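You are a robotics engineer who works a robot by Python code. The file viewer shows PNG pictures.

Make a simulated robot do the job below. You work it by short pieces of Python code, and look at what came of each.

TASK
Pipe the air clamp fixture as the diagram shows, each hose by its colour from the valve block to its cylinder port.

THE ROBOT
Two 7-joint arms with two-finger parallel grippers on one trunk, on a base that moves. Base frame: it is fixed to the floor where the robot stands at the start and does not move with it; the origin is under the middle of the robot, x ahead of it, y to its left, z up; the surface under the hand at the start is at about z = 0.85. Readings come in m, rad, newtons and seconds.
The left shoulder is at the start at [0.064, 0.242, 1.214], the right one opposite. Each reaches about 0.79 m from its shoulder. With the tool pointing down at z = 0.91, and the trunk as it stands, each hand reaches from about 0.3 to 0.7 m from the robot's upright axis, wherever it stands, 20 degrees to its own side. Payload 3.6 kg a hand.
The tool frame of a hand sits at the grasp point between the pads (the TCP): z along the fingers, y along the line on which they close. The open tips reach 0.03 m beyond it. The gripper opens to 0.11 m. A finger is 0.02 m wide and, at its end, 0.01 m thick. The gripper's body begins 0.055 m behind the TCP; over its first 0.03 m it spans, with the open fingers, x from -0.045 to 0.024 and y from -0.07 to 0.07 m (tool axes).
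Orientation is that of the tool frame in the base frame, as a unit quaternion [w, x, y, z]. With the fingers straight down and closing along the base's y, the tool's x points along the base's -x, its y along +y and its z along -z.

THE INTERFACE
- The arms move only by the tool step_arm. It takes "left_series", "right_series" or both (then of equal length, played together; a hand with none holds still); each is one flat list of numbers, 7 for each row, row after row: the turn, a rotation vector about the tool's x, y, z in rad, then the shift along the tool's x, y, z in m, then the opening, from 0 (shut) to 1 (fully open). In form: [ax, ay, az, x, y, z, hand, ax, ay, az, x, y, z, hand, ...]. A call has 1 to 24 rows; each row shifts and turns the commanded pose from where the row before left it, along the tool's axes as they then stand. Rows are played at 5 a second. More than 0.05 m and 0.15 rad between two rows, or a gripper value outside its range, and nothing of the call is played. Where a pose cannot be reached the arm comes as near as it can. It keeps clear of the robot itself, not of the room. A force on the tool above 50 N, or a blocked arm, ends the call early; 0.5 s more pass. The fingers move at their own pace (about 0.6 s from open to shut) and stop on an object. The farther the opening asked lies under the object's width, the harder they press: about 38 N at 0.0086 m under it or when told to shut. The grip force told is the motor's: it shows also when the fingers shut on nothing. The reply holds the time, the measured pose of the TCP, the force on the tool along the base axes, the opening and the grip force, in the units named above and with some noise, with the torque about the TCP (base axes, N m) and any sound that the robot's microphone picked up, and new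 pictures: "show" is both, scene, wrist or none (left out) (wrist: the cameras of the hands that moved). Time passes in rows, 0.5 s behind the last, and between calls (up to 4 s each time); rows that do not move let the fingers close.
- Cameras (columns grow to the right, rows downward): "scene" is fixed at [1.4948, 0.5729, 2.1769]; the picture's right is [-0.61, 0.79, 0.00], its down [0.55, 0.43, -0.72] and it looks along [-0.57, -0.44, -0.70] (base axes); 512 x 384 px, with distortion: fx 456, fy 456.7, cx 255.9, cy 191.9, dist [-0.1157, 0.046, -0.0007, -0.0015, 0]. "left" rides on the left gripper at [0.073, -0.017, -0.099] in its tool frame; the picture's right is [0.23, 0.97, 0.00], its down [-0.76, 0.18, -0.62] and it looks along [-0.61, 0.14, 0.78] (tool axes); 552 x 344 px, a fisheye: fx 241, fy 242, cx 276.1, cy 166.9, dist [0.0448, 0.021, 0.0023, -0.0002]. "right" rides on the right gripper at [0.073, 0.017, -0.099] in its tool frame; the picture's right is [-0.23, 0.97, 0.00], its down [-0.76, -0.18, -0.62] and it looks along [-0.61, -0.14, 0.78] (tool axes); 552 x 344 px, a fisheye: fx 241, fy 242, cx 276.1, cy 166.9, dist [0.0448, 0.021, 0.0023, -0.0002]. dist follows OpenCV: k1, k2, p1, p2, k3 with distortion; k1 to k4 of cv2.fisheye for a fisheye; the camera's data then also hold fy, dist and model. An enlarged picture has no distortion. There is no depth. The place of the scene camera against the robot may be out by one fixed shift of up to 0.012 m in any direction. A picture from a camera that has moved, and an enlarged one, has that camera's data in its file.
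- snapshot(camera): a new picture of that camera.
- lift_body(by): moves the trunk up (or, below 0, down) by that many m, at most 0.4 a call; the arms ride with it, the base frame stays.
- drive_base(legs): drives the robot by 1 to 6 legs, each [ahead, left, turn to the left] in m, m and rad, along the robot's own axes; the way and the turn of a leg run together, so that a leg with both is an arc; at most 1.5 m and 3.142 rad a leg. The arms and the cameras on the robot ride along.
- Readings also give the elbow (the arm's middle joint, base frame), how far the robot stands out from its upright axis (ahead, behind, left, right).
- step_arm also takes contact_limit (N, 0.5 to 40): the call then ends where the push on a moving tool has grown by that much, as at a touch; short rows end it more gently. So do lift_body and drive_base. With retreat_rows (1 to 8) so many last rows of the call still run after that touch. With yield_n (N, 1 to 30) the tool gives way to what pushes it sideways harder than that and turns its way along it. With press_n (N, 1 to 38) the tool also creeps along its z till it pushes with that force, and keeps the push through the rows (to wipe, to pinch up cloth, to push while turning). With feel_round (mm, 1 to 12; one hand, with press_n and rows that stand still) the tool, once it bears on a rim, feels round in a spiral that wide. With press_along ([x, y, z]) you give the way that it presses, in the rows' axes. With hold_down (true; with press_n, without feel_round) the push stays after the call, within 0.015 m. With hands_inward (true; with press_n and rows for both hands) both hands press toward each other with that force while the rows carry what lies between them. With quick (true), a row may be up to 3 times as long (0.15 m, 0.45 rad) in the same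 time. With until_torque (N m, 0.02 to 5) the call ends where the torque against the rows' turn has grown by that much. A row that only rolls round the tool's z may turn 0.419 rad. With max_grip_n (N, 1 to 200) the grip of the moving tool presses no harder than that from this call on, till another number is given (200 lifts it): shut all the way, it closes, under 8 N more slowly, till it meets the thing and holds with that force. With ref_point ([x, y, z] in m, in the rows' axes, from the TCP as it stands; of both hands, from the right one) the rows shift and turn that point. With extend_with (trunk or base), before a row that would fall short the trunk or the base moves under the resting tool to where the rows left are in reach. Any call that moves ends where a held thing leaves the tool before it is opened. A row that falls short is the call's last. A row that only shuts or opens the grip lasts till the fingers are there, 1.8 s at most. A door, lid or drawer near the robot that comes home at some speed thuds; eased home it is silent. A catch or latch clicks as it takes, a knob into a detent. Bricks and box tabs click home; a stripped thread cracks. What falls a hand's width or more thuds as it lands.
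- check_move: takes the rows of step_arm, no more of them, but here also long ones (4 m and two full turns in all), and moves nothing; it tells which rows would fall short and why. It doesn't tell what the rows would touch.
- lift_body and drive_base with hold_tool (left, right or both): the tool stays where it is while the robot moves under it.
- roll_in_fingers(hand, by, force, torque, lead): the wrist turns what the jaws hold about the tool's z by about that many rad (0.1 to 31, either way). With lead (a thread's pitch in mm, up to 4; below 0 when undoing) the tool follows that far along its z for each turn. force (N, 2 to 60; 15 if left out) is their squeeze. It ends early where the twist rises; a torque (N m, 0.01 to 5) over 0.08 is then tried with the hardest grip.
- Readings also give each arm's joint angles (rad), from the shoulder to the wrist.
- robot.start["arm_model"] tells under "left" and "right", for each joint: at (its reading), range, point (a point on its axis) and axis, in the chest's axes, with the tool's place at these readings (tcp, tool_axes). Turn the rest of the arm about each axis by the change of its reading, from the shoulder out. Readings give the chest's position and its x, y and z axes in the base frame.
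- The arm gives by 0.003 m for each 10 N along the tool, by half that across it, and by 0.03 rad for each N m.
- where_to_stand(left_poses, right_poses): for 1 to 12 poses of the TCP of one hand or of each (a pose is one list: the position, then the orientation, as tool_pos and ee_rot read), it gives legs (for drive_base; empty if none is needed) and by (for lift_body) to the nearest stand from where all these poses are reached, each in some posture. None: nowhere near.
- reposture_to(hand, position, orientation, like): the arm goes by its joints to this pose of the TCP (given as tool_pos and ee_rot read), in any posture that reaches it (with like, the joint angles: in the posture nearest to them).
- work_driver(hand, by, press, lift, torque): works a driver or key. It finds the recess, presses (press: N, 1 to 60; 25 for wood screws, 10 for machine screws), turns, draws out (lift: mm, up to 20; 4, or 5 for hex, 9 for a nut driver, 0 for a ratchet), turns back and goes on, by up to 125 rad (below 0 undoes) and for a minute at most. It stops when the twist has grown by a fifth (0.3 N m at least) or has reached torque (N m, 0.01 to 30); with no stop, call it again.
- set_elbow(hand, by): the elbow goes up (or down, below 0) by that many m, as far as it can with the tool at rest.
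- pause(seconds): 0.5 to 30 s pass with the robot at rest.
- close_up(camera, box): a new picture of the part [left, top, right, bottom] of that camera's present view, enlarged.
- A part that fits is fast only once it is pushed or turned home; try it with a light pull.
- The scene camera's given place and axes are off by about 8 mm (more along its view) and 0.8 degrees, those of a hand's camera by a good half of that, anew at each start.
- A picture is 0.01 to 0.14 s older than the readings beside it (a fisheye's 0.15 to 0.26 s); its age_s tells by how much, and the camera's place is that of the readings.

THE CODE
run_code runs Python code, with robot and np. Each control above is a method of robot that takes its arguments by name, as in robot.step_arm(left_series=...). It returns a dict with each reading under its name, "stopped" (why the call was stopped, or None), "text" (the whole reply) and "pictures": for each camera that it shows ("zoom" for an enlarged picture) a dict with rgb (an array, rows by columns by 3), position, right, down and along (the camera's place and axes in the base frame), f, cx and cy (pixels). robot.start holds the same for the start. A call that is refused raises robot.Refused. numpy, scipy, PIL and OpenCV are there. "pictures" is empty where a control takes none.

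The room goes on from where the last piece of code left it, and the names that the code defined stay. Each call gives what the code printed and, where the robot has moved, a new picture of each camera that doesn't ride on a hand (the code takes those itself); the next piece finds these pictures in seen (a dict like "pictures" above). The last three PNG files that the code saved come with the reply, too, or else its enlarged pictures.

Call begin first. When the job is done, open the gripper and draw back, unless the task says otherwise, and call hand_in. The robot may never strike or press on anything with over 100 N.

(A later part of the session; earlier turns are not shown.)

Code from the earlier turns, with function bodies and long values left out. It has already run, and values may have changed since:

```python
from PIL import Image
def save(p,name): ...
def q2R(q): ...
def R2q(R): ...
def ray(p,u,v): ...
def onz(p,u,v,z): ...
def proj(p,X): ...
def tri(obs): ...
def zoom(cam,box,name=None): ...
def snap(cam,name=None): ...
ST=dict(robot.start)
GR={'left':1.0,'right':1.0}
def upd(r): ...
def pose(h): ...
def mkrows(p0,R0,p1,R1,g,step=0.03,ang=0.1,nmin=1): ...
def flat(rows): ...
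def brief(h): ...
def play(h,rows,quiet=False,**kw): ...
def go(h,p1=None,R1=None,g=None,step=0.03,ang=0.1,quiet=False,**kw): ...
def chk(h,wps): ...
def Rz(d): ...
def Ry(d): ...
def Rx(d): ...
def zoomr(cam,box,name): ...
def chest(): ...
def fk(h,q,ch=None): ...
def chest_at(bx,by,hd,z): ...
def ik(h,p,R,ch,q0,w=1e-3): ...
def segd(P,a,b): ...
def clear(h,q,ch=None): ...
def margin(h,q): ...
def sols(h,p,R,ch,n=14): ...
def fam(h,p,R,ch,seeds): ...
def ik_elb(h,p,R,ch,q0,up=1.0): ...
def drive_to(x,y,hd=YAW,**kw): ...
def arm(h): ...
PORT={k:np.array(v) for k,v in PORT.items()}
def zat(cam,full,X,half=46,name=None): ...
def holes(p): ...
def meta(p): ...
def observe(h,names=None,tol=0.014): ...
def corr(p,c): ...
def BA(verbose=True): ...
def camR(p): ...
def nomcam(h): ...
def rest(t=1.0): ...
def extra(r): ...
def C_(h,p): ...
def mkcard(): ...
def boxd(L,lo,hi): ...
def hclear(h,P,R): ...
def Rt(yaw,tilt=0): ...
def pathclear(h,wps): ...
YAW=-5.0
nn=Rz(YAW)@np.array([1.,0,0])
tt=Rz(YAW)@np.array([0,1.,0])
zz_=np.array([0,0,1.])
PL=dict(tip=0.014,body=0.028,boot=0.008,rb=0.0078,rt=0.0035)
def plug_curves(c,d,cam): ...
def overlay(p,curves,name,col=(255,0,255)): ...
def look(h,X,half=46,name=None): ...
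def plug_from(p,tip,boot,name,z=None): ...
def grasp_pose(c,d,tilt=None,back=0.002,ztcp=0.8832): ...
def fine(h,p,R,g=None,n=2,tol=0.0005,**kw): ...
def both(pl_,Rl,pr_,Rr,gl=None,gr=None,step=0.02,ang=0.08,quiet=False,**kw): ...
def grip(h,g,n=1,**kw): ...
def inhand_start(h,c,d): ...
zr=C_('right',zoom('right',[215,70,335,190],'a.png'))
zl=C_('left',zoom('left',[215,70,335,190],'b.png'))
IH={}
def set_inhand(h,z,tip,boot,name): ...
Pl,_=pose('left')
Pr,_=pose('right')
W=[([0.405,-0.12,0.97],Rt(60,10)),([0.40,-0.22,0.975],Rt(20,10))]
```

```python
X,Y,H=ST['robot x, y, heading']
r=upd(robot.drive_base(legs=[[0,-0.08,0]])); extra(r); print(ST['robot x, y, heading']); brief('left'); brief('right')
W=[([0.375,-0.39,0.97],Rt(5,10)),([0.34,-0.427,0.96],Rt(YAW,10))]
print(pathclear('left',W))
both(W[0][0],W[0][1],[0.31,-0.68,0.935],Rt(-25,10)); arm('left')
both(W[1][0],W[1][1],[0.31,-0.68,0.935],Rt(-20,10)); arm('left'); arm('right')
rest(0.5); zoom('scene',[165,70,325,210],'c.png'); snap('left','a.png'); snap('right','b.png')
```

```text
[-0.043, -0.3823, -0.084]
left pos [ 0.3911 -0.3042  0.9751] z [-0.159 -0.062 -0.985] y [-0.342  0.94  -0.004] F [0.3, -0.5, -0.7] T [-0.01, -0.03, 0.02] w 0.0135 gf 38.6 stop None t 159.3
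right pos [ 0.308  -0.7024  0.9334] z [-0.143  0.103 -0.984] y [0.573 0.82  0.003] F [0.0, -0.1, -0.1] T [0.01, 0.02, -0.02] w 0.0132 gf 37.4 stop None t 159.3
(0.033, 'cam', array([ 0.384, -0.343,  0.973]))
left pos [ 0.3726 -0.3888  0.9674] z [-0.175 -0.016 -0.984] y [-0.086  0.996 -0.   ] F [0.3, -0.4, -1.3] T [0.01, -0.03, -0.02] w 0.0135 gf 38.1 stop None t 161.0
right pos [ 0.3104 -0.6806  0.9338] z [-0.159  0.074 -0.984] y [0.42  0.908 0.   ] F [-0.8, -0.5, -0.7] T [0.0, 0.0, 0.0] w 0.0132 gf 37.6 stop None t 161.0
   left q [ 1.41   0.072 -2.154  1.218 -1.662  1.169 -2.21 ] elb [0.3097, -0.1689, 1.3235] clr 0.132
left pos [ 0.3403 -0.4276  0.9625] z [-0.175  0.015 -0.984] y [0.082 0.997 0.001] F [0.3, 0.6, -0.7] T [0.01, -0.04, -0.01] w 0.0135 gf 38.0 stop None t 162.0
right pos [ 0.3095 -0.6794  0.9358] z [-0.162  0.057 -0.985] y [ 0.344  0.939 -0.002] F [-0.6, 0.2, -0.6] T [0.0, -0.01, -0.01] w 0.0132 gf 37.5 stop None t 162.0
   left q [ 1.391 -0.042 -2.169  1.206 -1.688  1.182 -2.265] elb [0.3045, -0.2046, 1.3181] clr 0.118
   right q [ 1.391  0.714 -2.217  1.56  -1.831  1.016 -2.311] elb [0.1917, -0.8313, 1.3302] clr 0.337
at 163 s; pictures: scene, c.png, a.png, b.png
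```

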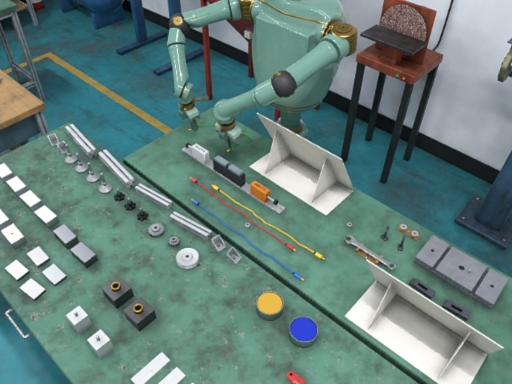

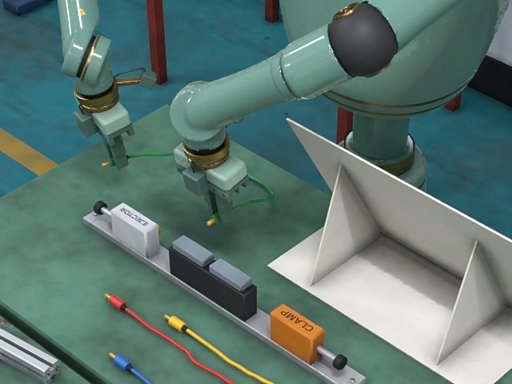

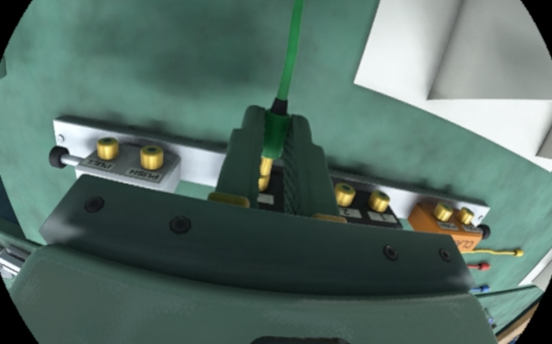

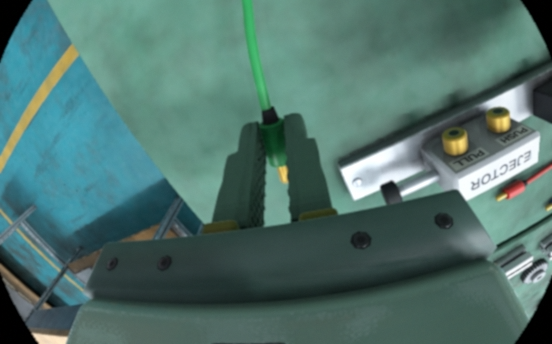

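```python
LT=PL['body']/2+PL['tip']
def plug_pose(h,tip,yaw=None):
    ci,di=IH[h]; tilt=np.degrees(np.arctan2(-di[2],-di[0])); R=Rt(YAW if yaw is None else yaw,tilt)
    return np.array(tip)-R@(ci+di*LT),R
def plug_now(h):
    P,R=pose(h); ci,di=IH[h]; return P+R@ci,R@di
def circ(c,r): return [c+r*(np.cos(t)*tt+np.sin(t)*zz_) for t in np.linspace(0,2*np.pi,25)]
def FX(v): return np.array([v@nn,v@tt,v[2]])
def view_ins(cam,h,port,name,half=40):
    c,d=plug_now(h); z=look(cam,PORT[port]-0.012*nn,half)
    cur=plug_curves(c,d,z['position'])+[circ(PORT[port],0.0045),circ(PORT[port],0.0105)]
    im=z['rgb']; overlay(z,cur,name); ov=np.array(Image.open(name)); Image.fromarray(np.hstack([im,ov])).save(name); return z
def port_offsets(h,names=None):
    full=C_(h,snap(h)); out={}
    for n in (names or PORT):
        c=proj(full,PORT[n]); d=np.linalg.norm(PORT[n]-full['position'])
        if not(40<c[0]<512 and 12<c[1]<215) or d>0.25: continue
        z=C_(h,zat(h,full,PORT[n])); c=proj(z,PORT[n]); hs=holes(z)
        if not hs: continue
        b=min(hs,key=lambda t:np.hypot(t[0]-c[0],t[1]-c[1]))
        if np.hypot(b[0]-c[0],b[1]-c[1])/z['f']*d<0.008:
            out[n]=FX(onz(z,b[0],b[1],PORT[n][2])-PORT[n])*1000
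    print(h,'port offsets mm (n,t):',{k:v[:2].round(1).tolist() for k,v in out.items()}); return out
P,R=plug_pose('left',PORT['V4']-0.010*nn); print(P,hclear('left',P,R))
both(P-0.01*nn+[0,0,0.005],R,[0.315,-0.655,0.925],Rt(10,10),step=0.01); rest(0.5)
fine('left',P,R); arm('left'); rest(0.5)
port_offsets('left'); port_offsets('right')
zi=view_ins('left','left','V4','a.png'); zs=view_ins('right','left','V4','b.png',half=30)
snap('right','c.png')
```

```text
[ 0.3559 -0.4279  0.919 ] {'body': np.float64(0.099), 'wrist': np.float64(0.09), 'cam': np.float64(0.071)}
left pos [ 0.3489 -0.4289  0.9248] z [-0.175  0.018 -0.984] y [0.088 0.996 0.002] F [-0.3, -0.6, -1.4] T [-0.01, -0.05, 0.01] w 0.0135 gf 37.8 stop None t 164.5
right pos [ 0.3152 -0.654   0.9262] z [-0.172 -0.027 -0.985] y [-0.176  0.984  0.003] F [-0.7, -0.1, -0.1] T [0.02, -0.02, -0.01] w 0.0132 gf 38.1 stop None t 164.5
left pos [ 0.3574 -0.427   0.9175] z [-0.179  0.018 -0.984] y [0.09  0.996 0.002] F [0.3, 0.0, -0.2] T [0.0, -0.04, -0.01] w 0.0135 gf 37.6 stop None t 168.0
   left q [ 1.258 -0.11  -2.182  0.944 -1.658  1.176 -2.433] elb [0.2845, -0.228, 1.2805] clr 0.100
left port offsets mm (n,t): {'V1': [0.7, 1.2], 'V2': [0.7, 1.0], 'EPush': [0.7, -0.0], 'EPull': [0.7, -0.5]}
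right port offsets mm (n,t): {}
at 168 s; pictures: scene, a.png, b.png, c.png
```

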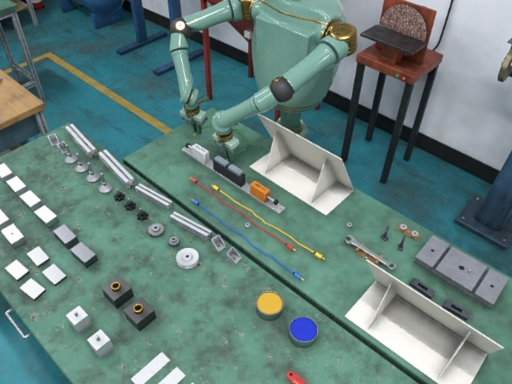

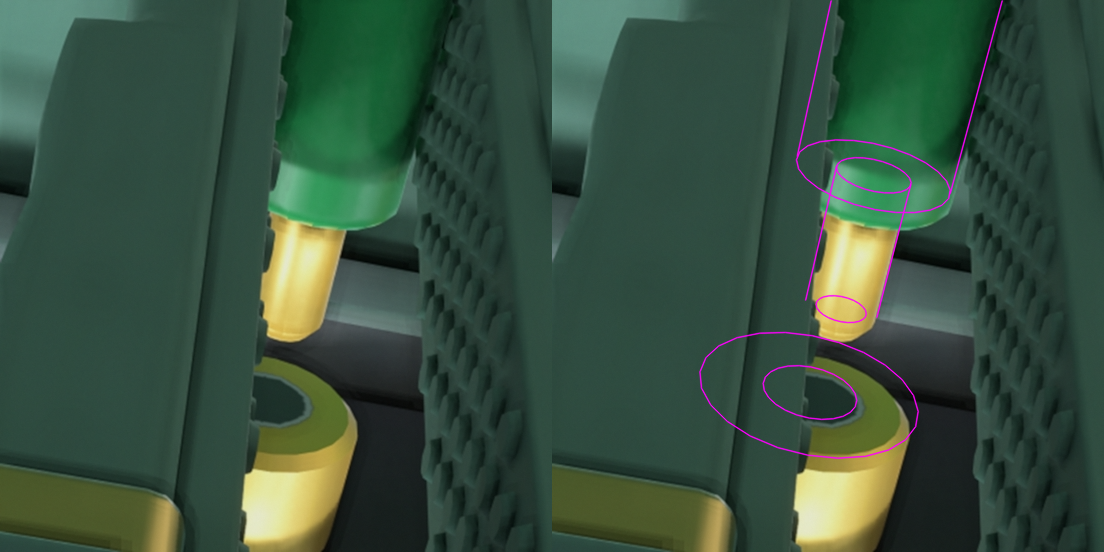

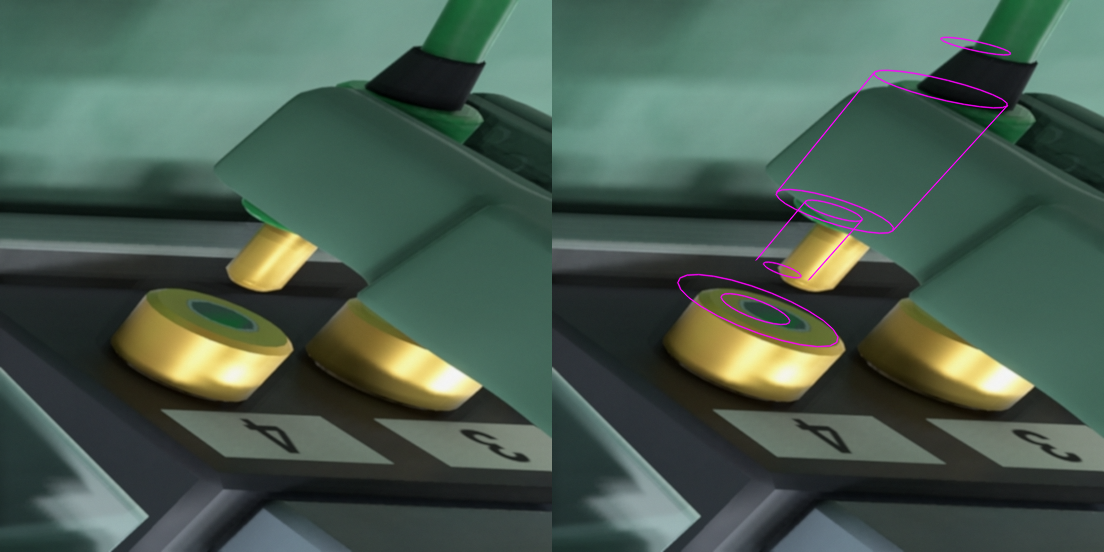

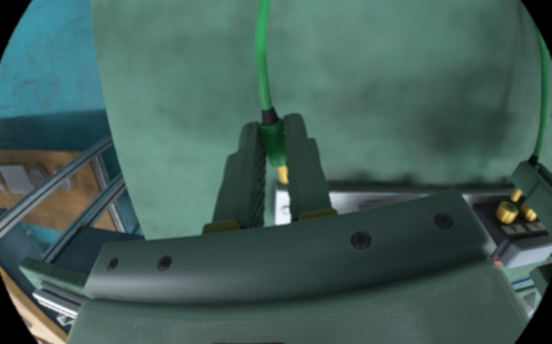

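```python
Hh,e1=tri([(zi,266,398),(zs,223,317)]); Tp,e2=tri([(zi,286,328),(zs,250,283)])
print(Hh-PORT['V4'],e1,e2,'tip-hole (n,t,z) mm',FX(Tp-Hh)*1000)
c,d=plug_now('left'); print('model',FX(c+d*LT-PORT['V4'])*1000,d)
```

```text
[-0.0006  0.0006  0.0027] [0.0004, 0.0004] [0.0001, 0.0001] tip-hole (n,t,z) mm [-7.7992  0.2819 -0.3965]
model [-8.6118  1.1262 -1.4364] [ 0.9966 -0.0822 -0.0026]
at 168 s; pictures: none, as the robot has not moved
```

```python
def rel(h,n=0,t=0,z=0,step=0.002,g=None,hold=0,quiet=True,**kw):
    P,R=pose(h); v=n*nn+t*tt+z*zz_; k=max(1,int(np.ceil(np.linalg.norm(v)/step-1e-9))); g=GR[h] if g is None else g
    r=play(h,[[0,0,0]+list(R.T@v/k)+[g]]*k+[[0,0,0,0,0,0,g]]*hold,quiet=True,**kw); return r
def rep(h,port):
    c,d=plug_now(h); print(h,'tip-port mm',(FX(c+d*LT-PORT[port])*1000).round(1),'F(n,t,z)',FX(np.array(ST[h+'_contact_force'])).round(1),'T',ST[h+'_torque'],'w',ST[h+'_gripper_width'],'t',ST['clock'])
rel('left',0.005,-0.0003,0.0004); rest(0.5); rep('left','V4')
rel('left',0.008,step=0.001,contact_limit=6); rest(0.5); rep('left','V4')
zi=view_ins('left','left','V4','a.png'); zs=view_ins('right','left','V4','b.png',half=30)
```

```text
left tip-port mm [-4.2  1.4 -1.8] F(n,t,z) [ 0.2 -0.1  0. ] T [0.01, -0.04, -0.03] w 0.0135 t 170.1
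   >> stopped in row 7 (left hand): the force on the tool changed by as much as was asked; the commanded pose now lies on the row's line, as far along as the tool got
left tip-port mm [ 1.2  1.2 -0.2] F(n,t,z) [-0.1  2.9  1.3] T [0.06, -0.05, 0.04] w 0.0135 t 172.5
at 173 s; pictures: scene, a.png, b.png
```

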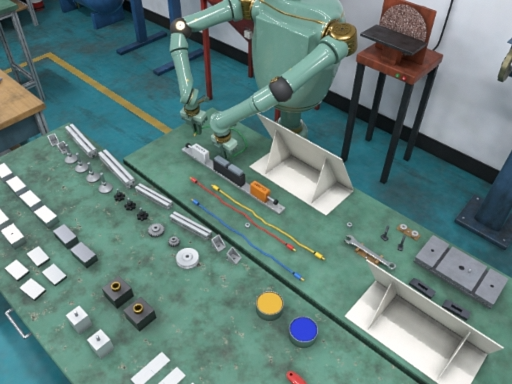

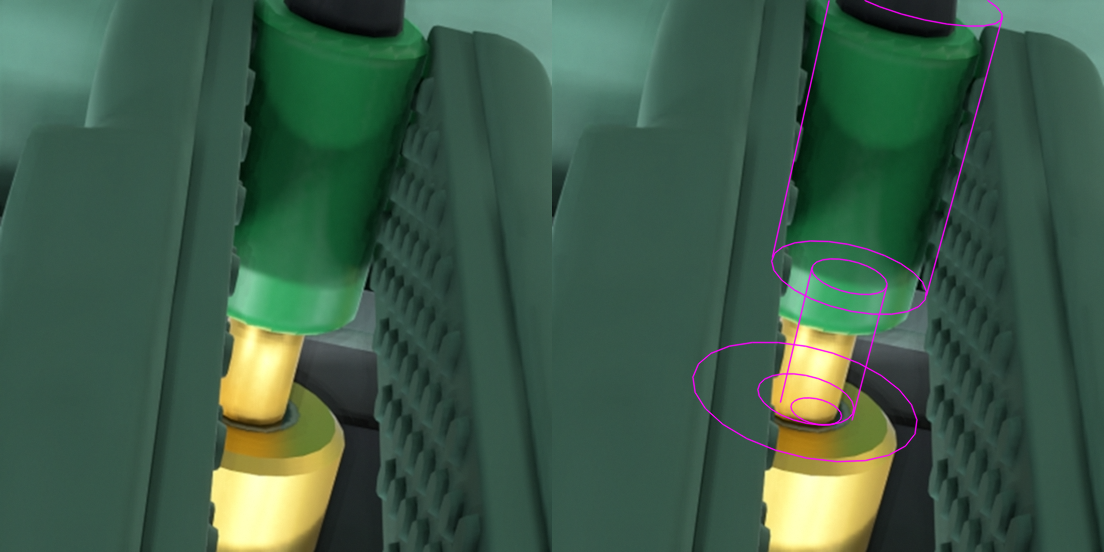

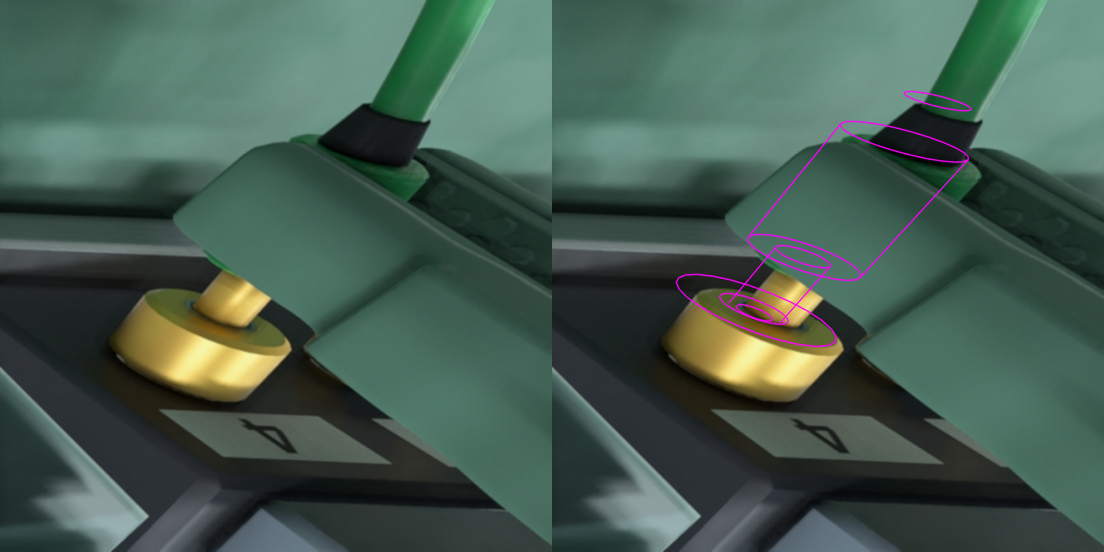

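```python
rel('left',0.0,0.0005,0.0002,hold=2); rep('left','V4')
for i in range(4):
    r=rel('left',0.002,step=0.001,hold=2,contact_limit=15); rep('left','V4')
    if r['stopped']: break
zi=view_ins('left','left','V4','a.png'); zs=view_ins('right','left','V4','b.png',half=30)
```

```text
left tip-port mm [ 1.3  1.2 -0.3] F(n,t,z) [-0.3  1.5  2.3] T [0.06, -0.11, 0.08] w 0.0135 t 173.2
left tip-port mm [ 2.4  1.1 -0. ] F(n,t,z) [-0.4  2.2  2. ] T [0.04, -0.04, 0.05] w 0.0135 t 174.2
left tip-port mm [ 3.5  1.9 -0.5] F(n,t,z) [-4.8  3.1  4.4] T [0.07, 0.01, 0.08] w 0.0135 t 175.2
left tip-port mm [ 6.5 -0.6 -1.1] F(n,t,z) [-3.3  2.9 -0.1] T [0.04, 0.07, 0.08] w 0.0135 t 176.2
left tip-port mm [ 6.9 -0.6 -1.1] F(n,t,z) [-5.4  3.   2. ] T [0.06, 0.08, 0.08] w 0.0135 t 177.2
at 177 s; pictures: scene, a.png, b.png
```

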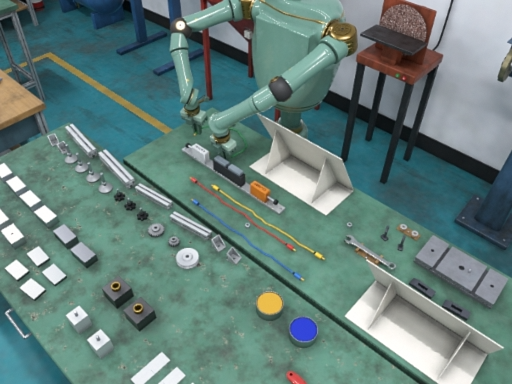

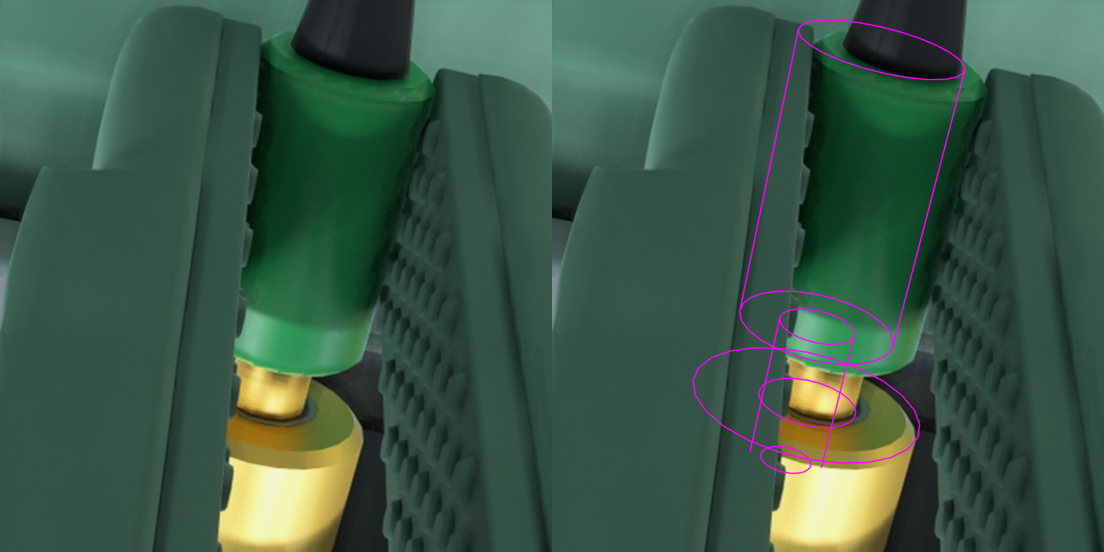

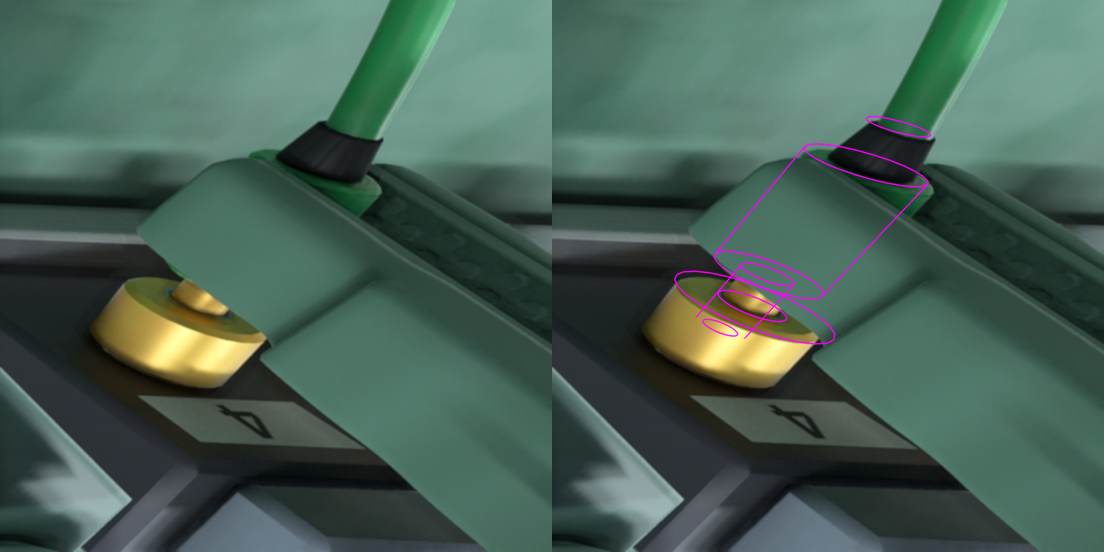

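```python
rel('left',0.0,0.0004,0.0002,hold=2); rep('left','V4')
for i in range(7):
    r=rel('left',0.002,step=0.001,hold=2,contact_limit=20); rep('left','V4')
    if r['stopped'] or FX(np.array(ST['left_contact_force']))[0]<-22: break
zi=view_ins('left','left','V4','a.png'); zs=view_ins('right','left','V4','b.png',half=30)
```

```text
left tip-port mm [ 6.3  1.8 -1.6] F(n,t,z) [-5.7  1.2  1.4] T [0.0, 0.07, 0.03] w 0.0135 t 178.0
left tip-port mm [ 6.5  1.7 -1.6] F(n,t,z) [-7.5  2.6 -4.5] T [0.11, 0.25, 0.06] w 0.0135 t 178.9
left tip-port mm [ 8.1  1.9 -0.7] F(n,t,z) [-11.4   2.5   0.5] T [0.08, 0.25, 0.06] w 0.0135 t 179.9
left tip-port mm [ 9.2 -0.1 -1.3] F(n,t,z) [-14.    3.4   1.9] T [0.11, 0.26, 0.01] w 0.0135 t 180.9
   >> heard: snap
left tip-port mm [12.2  2.4 -0.4] F(n,t,z) [-12.3   6.    2.5] T [0.17, 0.25, 0.1] w 0.0135 t 181.9
left tip-port mm [12.2  2.4 -0.5] F(n,t,z) [-13.2   5.9   0.9] T [0.18, 0.29, 0.12] w 0.0135 t 182.9
left tip-port mm [12.2  2.4 -0.6] F(n,t,z) [-18.5   5.7   4.1] T [0.2, 0.29, 0.09] w 0.0135 t 183.9
left tip-port mm [12.2  2.4 -0.7] F(n,t,z) [-23.1   6.9   5.6] T [0.21, 0.41, 0.12] w 0.0135 t 184.9
at 185 s; pictures: scene, a.png, b.png
```

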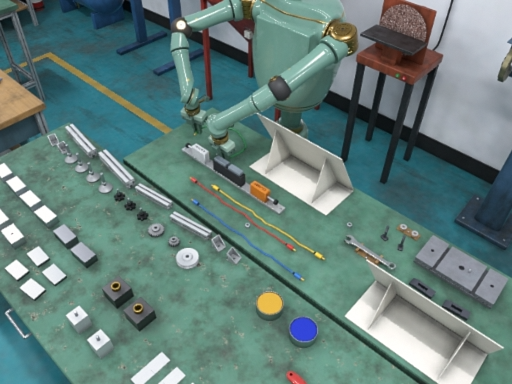

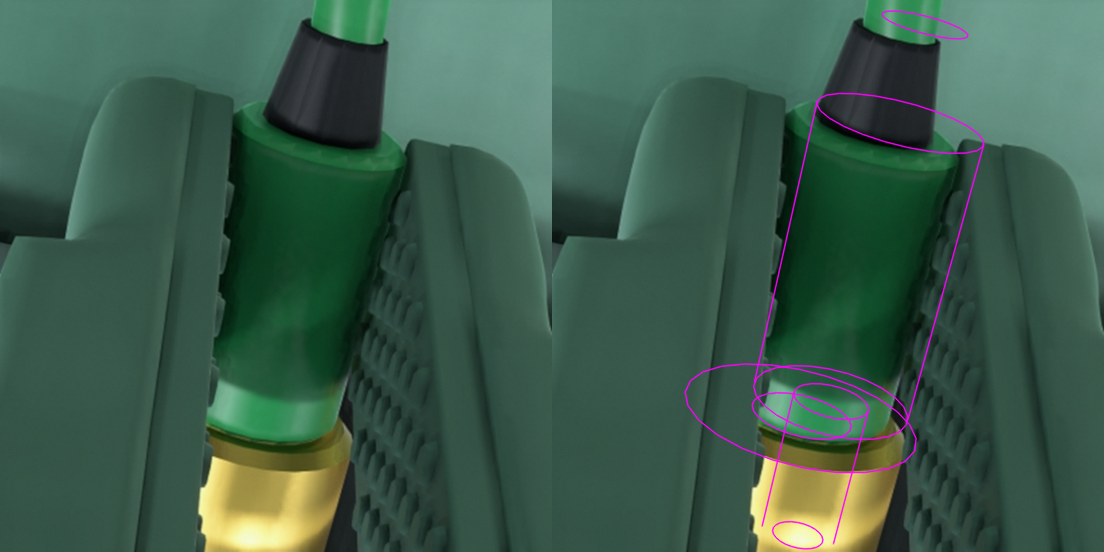

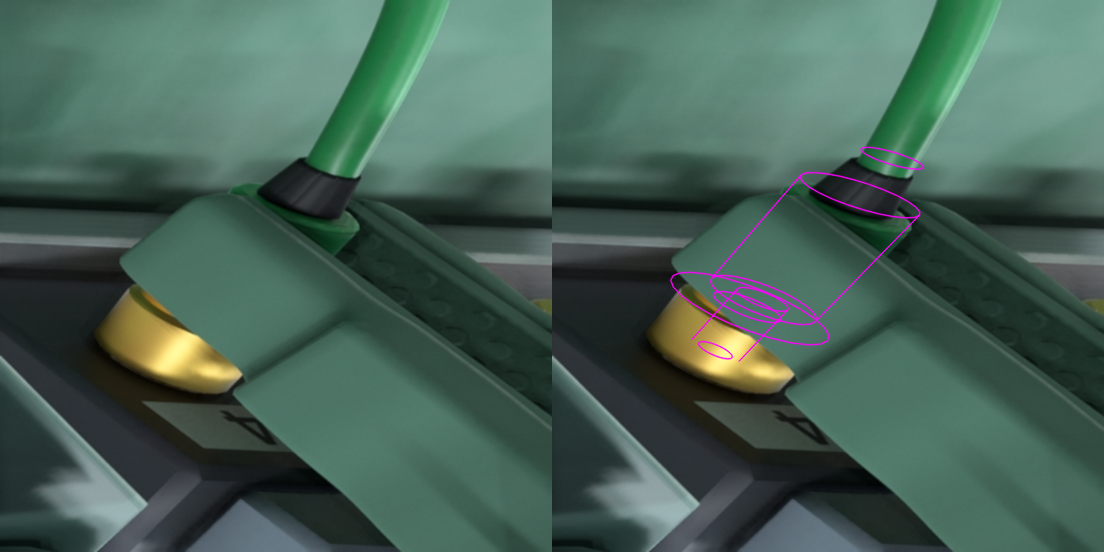

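```python
def Fh(h): return FX(np.array(ST[h+'_contact_force']))
def pulltest(h,port,F=4.0):
    for i in range(16):
        f=Fh(h)
        if f[0]>F: break
        rel(h,-0.002 if f[0]<-8 else -0.001,float(np.clip(f[1]*0.0001,-0.0005,0.0005)),float(np.clip(f[2]*0.0001,-0.0005,0.0005)),hold=3); rep(h,port)
        c,d=plug_now(h)
        if FX(c+d*LT-PORT[port])[0]<0.008: print('CAME OUT?'); break
pulltest('left','V4')
zi=view_ins('left','left','V4','a.png')
```

```text
left tip-port mm [12.3  2.3 -0.7] F(n,t,z) [-15.4   3.    0.5] T [0.12, 0.37, 0.05] w 0.0135 t 186.0
left tip-port mm [12.3  2.4 -0.7] F(n,t,z) [-12.2   1.8   0.7] T [0.09, 0.26, 0.03] w 0.0135 t 187.1
left tip-port mm [12.2  2.4 -0.7] F(n,t,z) [-7.1 -1.  -0.5] T [0.04, 0.26, -0.04] w 0.0135 t 188.2
left tip-port mm [12.3  2.4 -0.6] F(n,t,z) [-5.6 -1.1 -1.9] T [-0.01, 0.22, 0.0] w 0.0135 t 189.1
left tip-port mm [12.3  2.4 -0.7] F(n,t,z) [-2.6 -0.9 -2.2] T [-0.05, 0.14, -0.04] w 0.0135 t 190.0
left tip-port mm [12.3  2.4 -0.7] F(n,t,z) [-3.  -0.4 -2.3] T [-0.05, 0.13, -0.01] w 0.0135 t 190.9
left tip-port mm [12.4  2.5 -0.6] F(n,t,z) [ 0.5 -1.9  0.6] T [-0.07, 0.02, -0.01] w 0.0135 t 191.8
left tip-port mm [12.3  2.4 -0.6] F(n,t,z) [ 2.8 -1.2 -2.3] T [-0.07, 0.03, -0.01] w 0.0135 t 192.7
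left tip-port mm [12.2  2.4 -0.6] F(n,t,z) [ 4.1 -2.4 -2.4] T [-0.08, -0.01, 0.01] w 0.0135 t 193.6
at 194 s; pictures: scene, a.png
```

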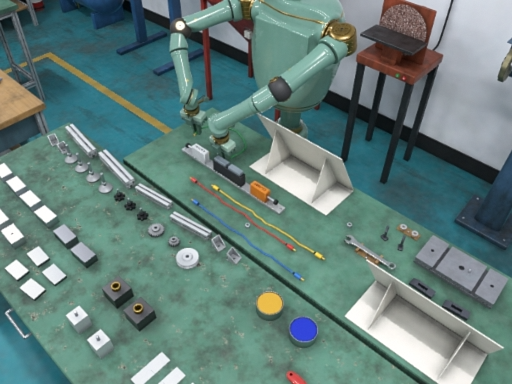

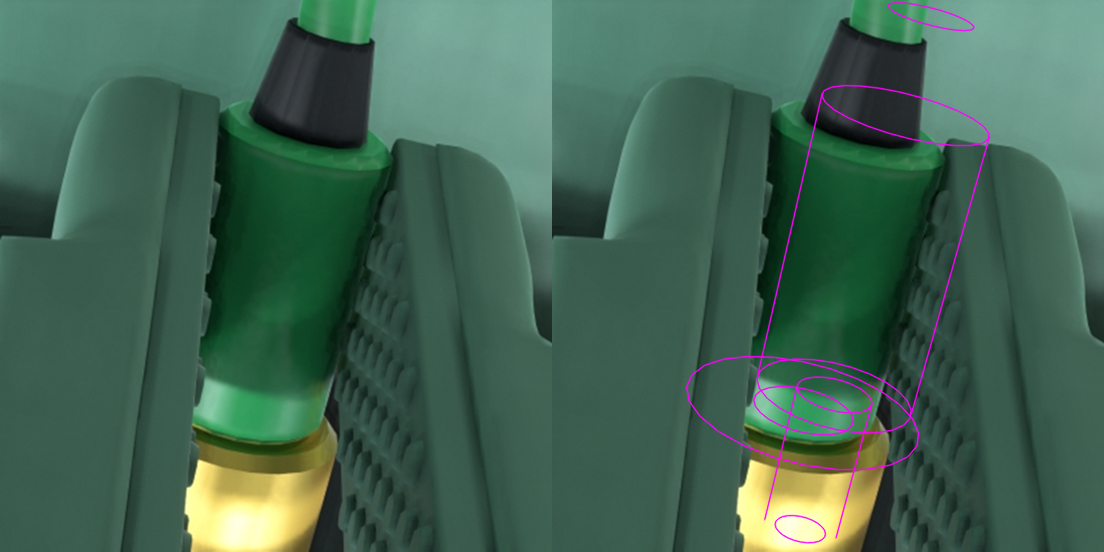

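```python
def release(h,up=0.05):
    rel(h,0.0012,hold=1); grip(h,0.25,3,quiet=True); rest(0.5); print('F after open',Fh(h).round(1),ST[h+'_gripper_width'])
    P,R=pose(h); r=go(h,P+[0,0,up]+0.1*up*nn,step=0.008,contact_limit=6); return r
release('left')
W=[([0.38,-0.37,0.975],Rt(-12,10))]; print(pathclear('left',W)); go('left',*W[0]); arm('left')
P,R=plug_pose('right',PORT['EPull']-0.010*nn); print(P)
go('right',P-0.015*nn+[0,0,0.003],R,step=0.012); rest(0.5)
fine('right',P,R); arm('right'); rest(0.5); rep('right','EPull')
zi=view_ins('right','right','EPull','a.png'); zs=view_ins('left','right','EPull','b.png',half=30)
zoom('scene',[165,70,325,210],'c.png')
```

```text
F after open [ 0.   0.  -1.1] 0.0275
left pos [ 0.3819 -0.4284  0.9682] z [-0.173  0.018 -0.985] y [0.088 0.996 0.002] F [-0.1, 0.4, -0.2] T [0.0, -0.03, 0.01] w 0.0275 gf 0.0 stop None t 198.1
(0.021, 'cam', array([ 0.38 , -0.37 ,  0.975]))
left pos [ 0.3823 -0.369   0.9755] z [-0.166  0.037 -0.985] y [0.204 0.979 0.002] F [0.0, 0.1, 0.2] T [-0.02, -0.03, -0.02] w 0.0275 gf 0.0 stop None t 199.0
   left q [ 1.445  0.093 -2.183  1.234 -1.667  1.204 -2.522] elb [0.312, -0.1646, 1.3348] clr 0.135
[ 0.3414 -0.5615  0.9181]
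right pos [ 0.3261 -0.5594  0.9209] z [-0.173  0.017 -0.985] y [0.086 0.996 0.002] F [0.5, -0.2, -0.6] T [-0.03, -0.04, 0.01] w 0.0132 gf 38.0 stop None t 201.0
right pos [ 0.3408 -0.5624  0.9189] z [-0.179  0.012 -0.984] y [ 0.086  0.996 -0.004] F [0.5, -1.0, -0.1] T [0.0, -0.03, -0.02] w 0.0132 gf 38.1 stop None t 203.8
   right q [ 1.323  0.358 -2.171  1.351 -1.813  1.098 -2.435] elb [0.2424, -0.7334, 1.3006] clr 0.230
right tip-port mm [-10.7  -0.9   0.8] F(n,t,z) [ 1.1 -0.4 -0.4] T [-0.02, -0.05, 0.0] w 0.0132 t 204.3
at 204 s; pictures: scene, a.png, b.png, c.png
```

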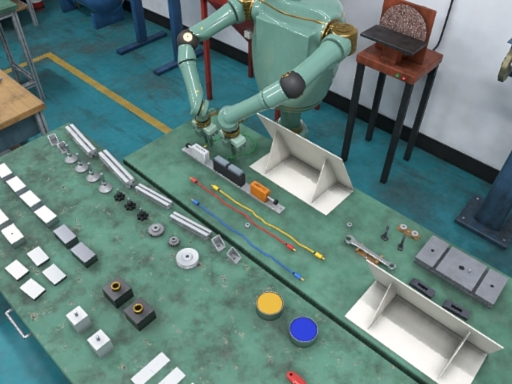

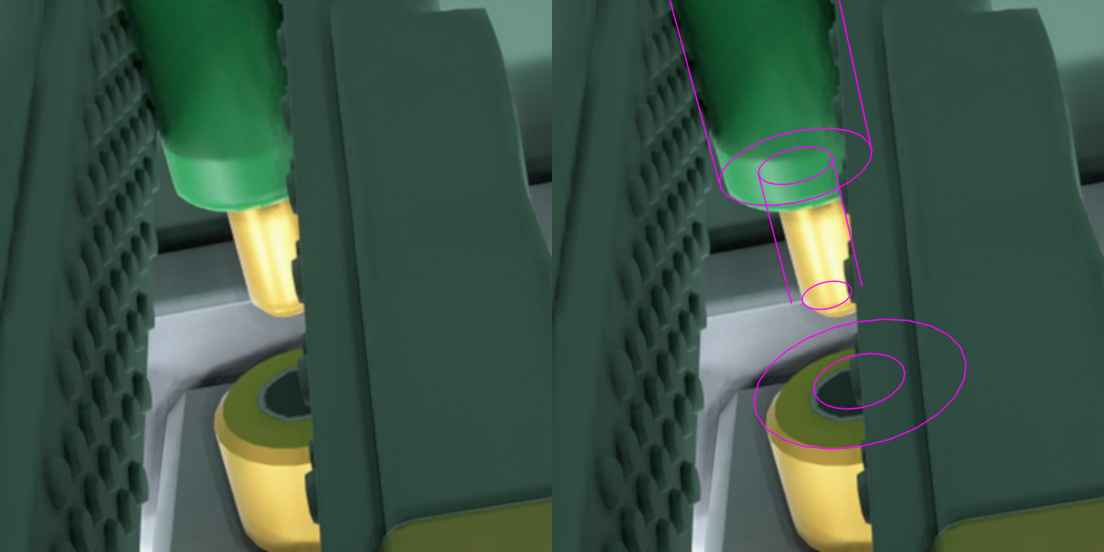

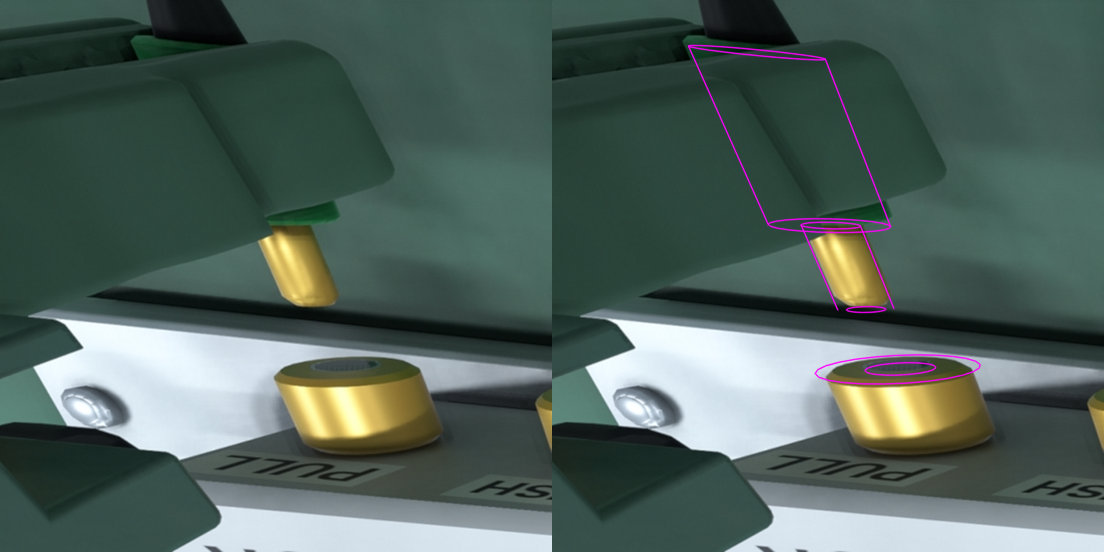

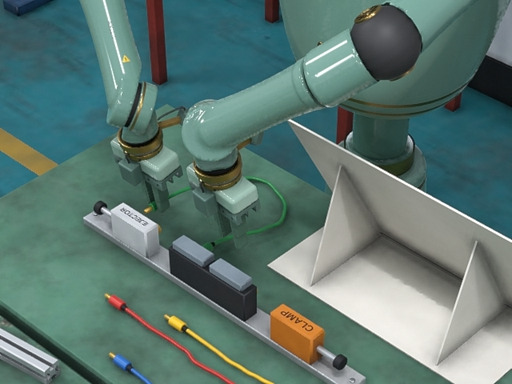

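```python
def offset(zi,zs,h1,h2,t1,t2):
    Hh,e1=tri([(zi,*h1),(zs,*h2)]); Tp,e2=tri([(zi,*t1),(zs,*t2)]); o=FX(Tp-Hh); print(e1,e2,'tip-hole (n,t,z) mm',(o*1000).round(2)); return o
o=offset(zi,zs,(303,390),(344,366),(281,303),(315,303))
def insert(h,port,o,Fmax=20):
    rel(h,-o[0]-0.003,-o[1],-o[2],hold=2); rep(h,port)
    snapd=False
    for i in range(22):
        f=Fh(h); ct=float(np.clip(f[1]*0.00012,-0.0005,0.0005)) if abs(f[1])>1.5 else 0; cz=float(np.clip(f[2]*0.00012,-0.0005,0.0005)) if abs(f[2])>1.5 else 0
        r=rel(h,0.002,ct,cz,step=0.0011,hold=2,contact_limit=14); rep(h,port)
        if 'snap' in r['text'] or 'click' in r['text']: snapd=True
        c,d=plug_now(h); dep=FX(c+d*LT-PORT[port])[0]; f=Fh(h)
        if dep<0.003 and f[0]<-7: print('blocked at the mouth'); return False
        if f[0]<-Fmax or (snapd and f[0]<-15): break
    print('snap' if snapd else 'NO SNAP'); return snapd
```

```text
[0.0005, 0.0005] [0.0009, 0.0009] tip-hole (n,t,z) mm [-11.09   0.23   0.91]
at 204 s; pictures: none, as the robot has not moved
```

```python
ok=insert('right','EPull',o)
zi=view_ins('right','right','EPull','a.png'); zs=view_ins('left','right','EPull','b.png',half=30)
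```

```text
right tip-port mm [-3.5  0.2  1.8] F(n,t,z) [-1.1  0.1  0.1] T [0.01, 0.01, 0.04] w 0.0132 t 205.8
right tip-port mm [-1.1 -1.4  0.6] F(n,t,z) [ 0.1 -0.1 -0.1] T [0.0, 0.0, 0.0] w 0.0132 t 206.8
right tip-port mm [ 2.  1. -0.] F(n,t,z) [-0.6 -0.8 -0.8] T [0.0, 0.03, 0.04] w 0.0132 t 207.8
right tip-port mm [2.1 0.8 0.2] F(n,t,z) [-4.8 -1.2 -0.2] T [-0.02, 0.13, 0.04] w 0.0132 t 208.8
right tip-port mm [ 2.   0.9 -0.3] F(n,t,z) [-8.3 -0.6  0.9] T [-0.01, 0.16, 0.02] w 0.0132 t 209.8
blocked at the mouth
at 210 s; pictures: scene, a.png, b.png
```

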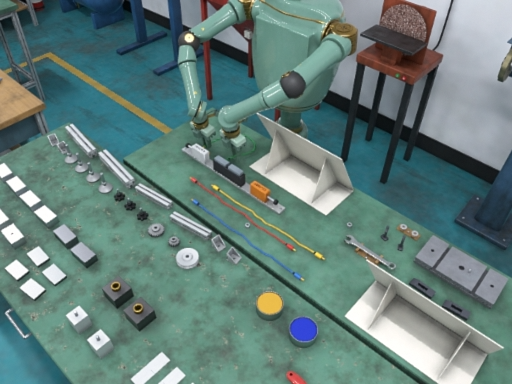

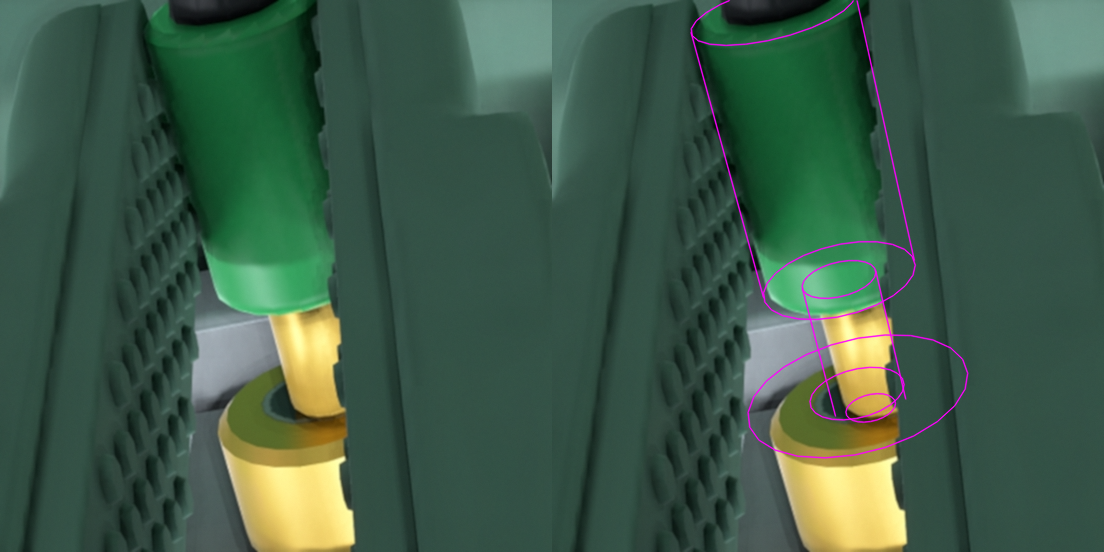

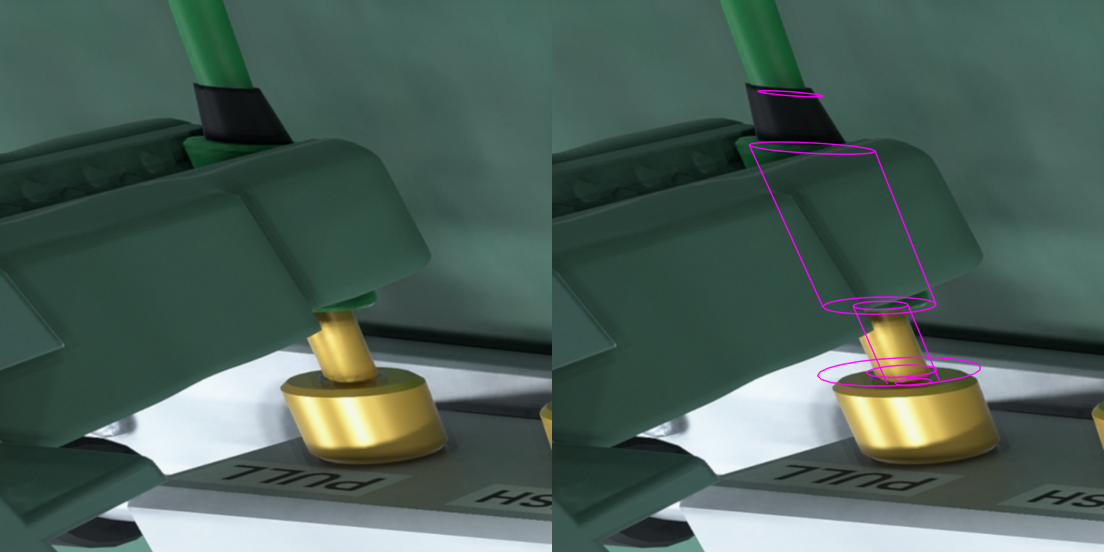

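```python
rel('right',-0.006,0,0,hold=2); rep('right','EPull')
rel('right',0,-0.0014,0,hold=3); rep('right','EPull')
zi=view_ins('right','right','EPull','a.png'); zs=view_ins('left','right','EPull','b.png',half=30)
```

```text
right tip-port mm [-1.1 -0.5 -0.6] F(n,t,z) [ 0.4 -0.8  0.4] T [0.0, -0.02, -0.01] w 0.0132 t 210.9
right tip-port mm [-0.9 -2.7  0.3] F(n,t,z) [ 0.1 -0.3 -1. ] T [-0.01, -0.02, 0.03] w 0.0132 t 211.8
at 212 s; pictures: scene, a.png, b.png
```

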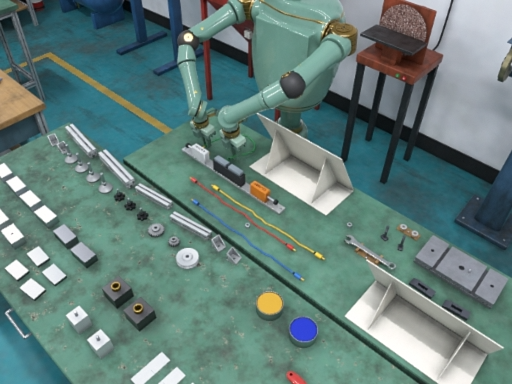

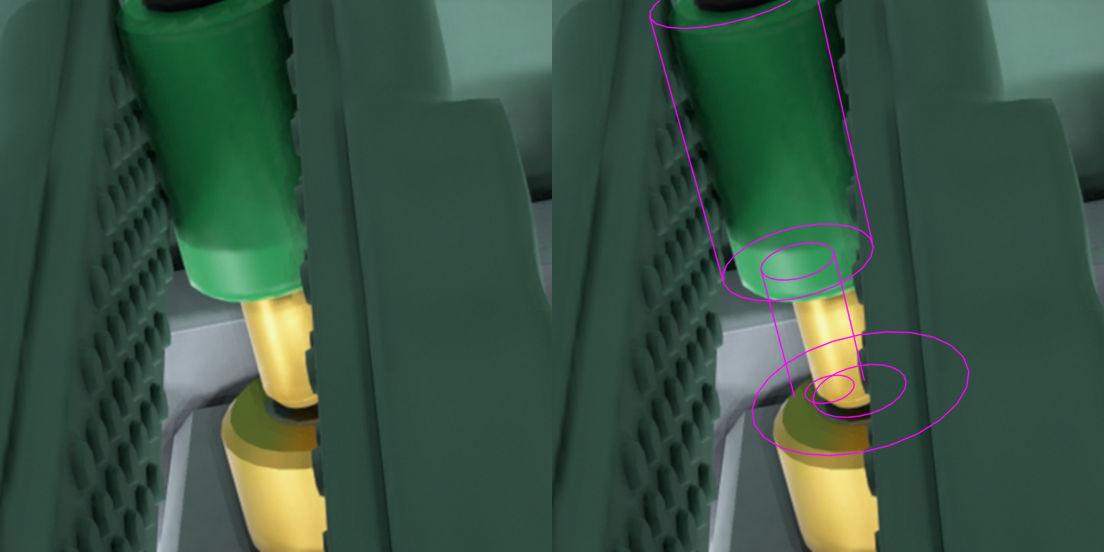

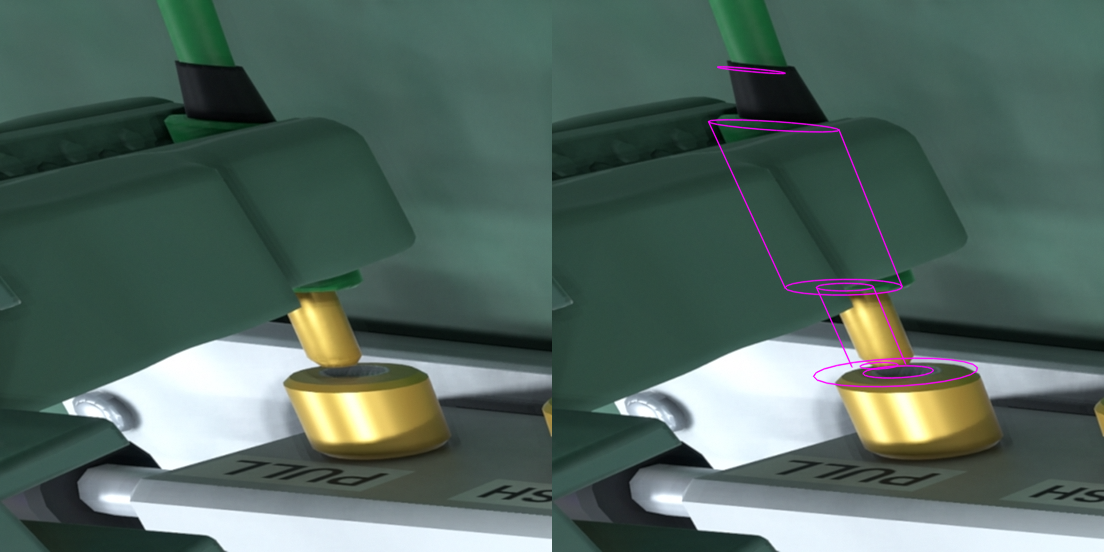

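```python
o=offset(zi,zs,(310,394),(355,372),(293,394),(337,362))
rel('right',0,-o[1]*0.7,-o[2]*0.7,hold=2); rep('right','EPull')
def feel(h,port,press=18,mm=2.5,rows=4):
    P,R=pose(h)
    r=upd(robot.step_arm(**{h+'_series':flat([[0,0,0,0,0,0,GR[h]]]*rows)},press_n=press,press_along=[float(x) for x in R.T@nn],feel_round=mm)); extra(r); rep(h,port); return r
r=feel('right','EPull')
zi=view_ins('right','right','EPull','a.png'); zs=view_ins('left','right','EPull','b.png',half=30)
```

```text
[0.0004, 0.0004] [0.0008, 0.0008] tip-hole (n,t,z) mm [-1.7  -1.26  1.51]
right tip-port mm [ 0.4 -0.4 -1.5] F(n,t,z) [-0.   1.4 -0.7] T [-0.01, -0.02, 0.0] w 0.0132 t 212.5
   >> the right tool went since the first touch: [0.0068, -0.0004, 0.001] | stopped in row 4 (right hand): it sank and bears again, or is held from two sides; the commanded pose is now the measured one
right tip-port mm [11.7 -1.6 -1.8] F(n,t,z) [-4.5 -1.5  0.3] T [-0.01, 0.06, -0.02] w 0.0132 t 215.9
at 216 s; pictures: scene, a.png, b.png
```

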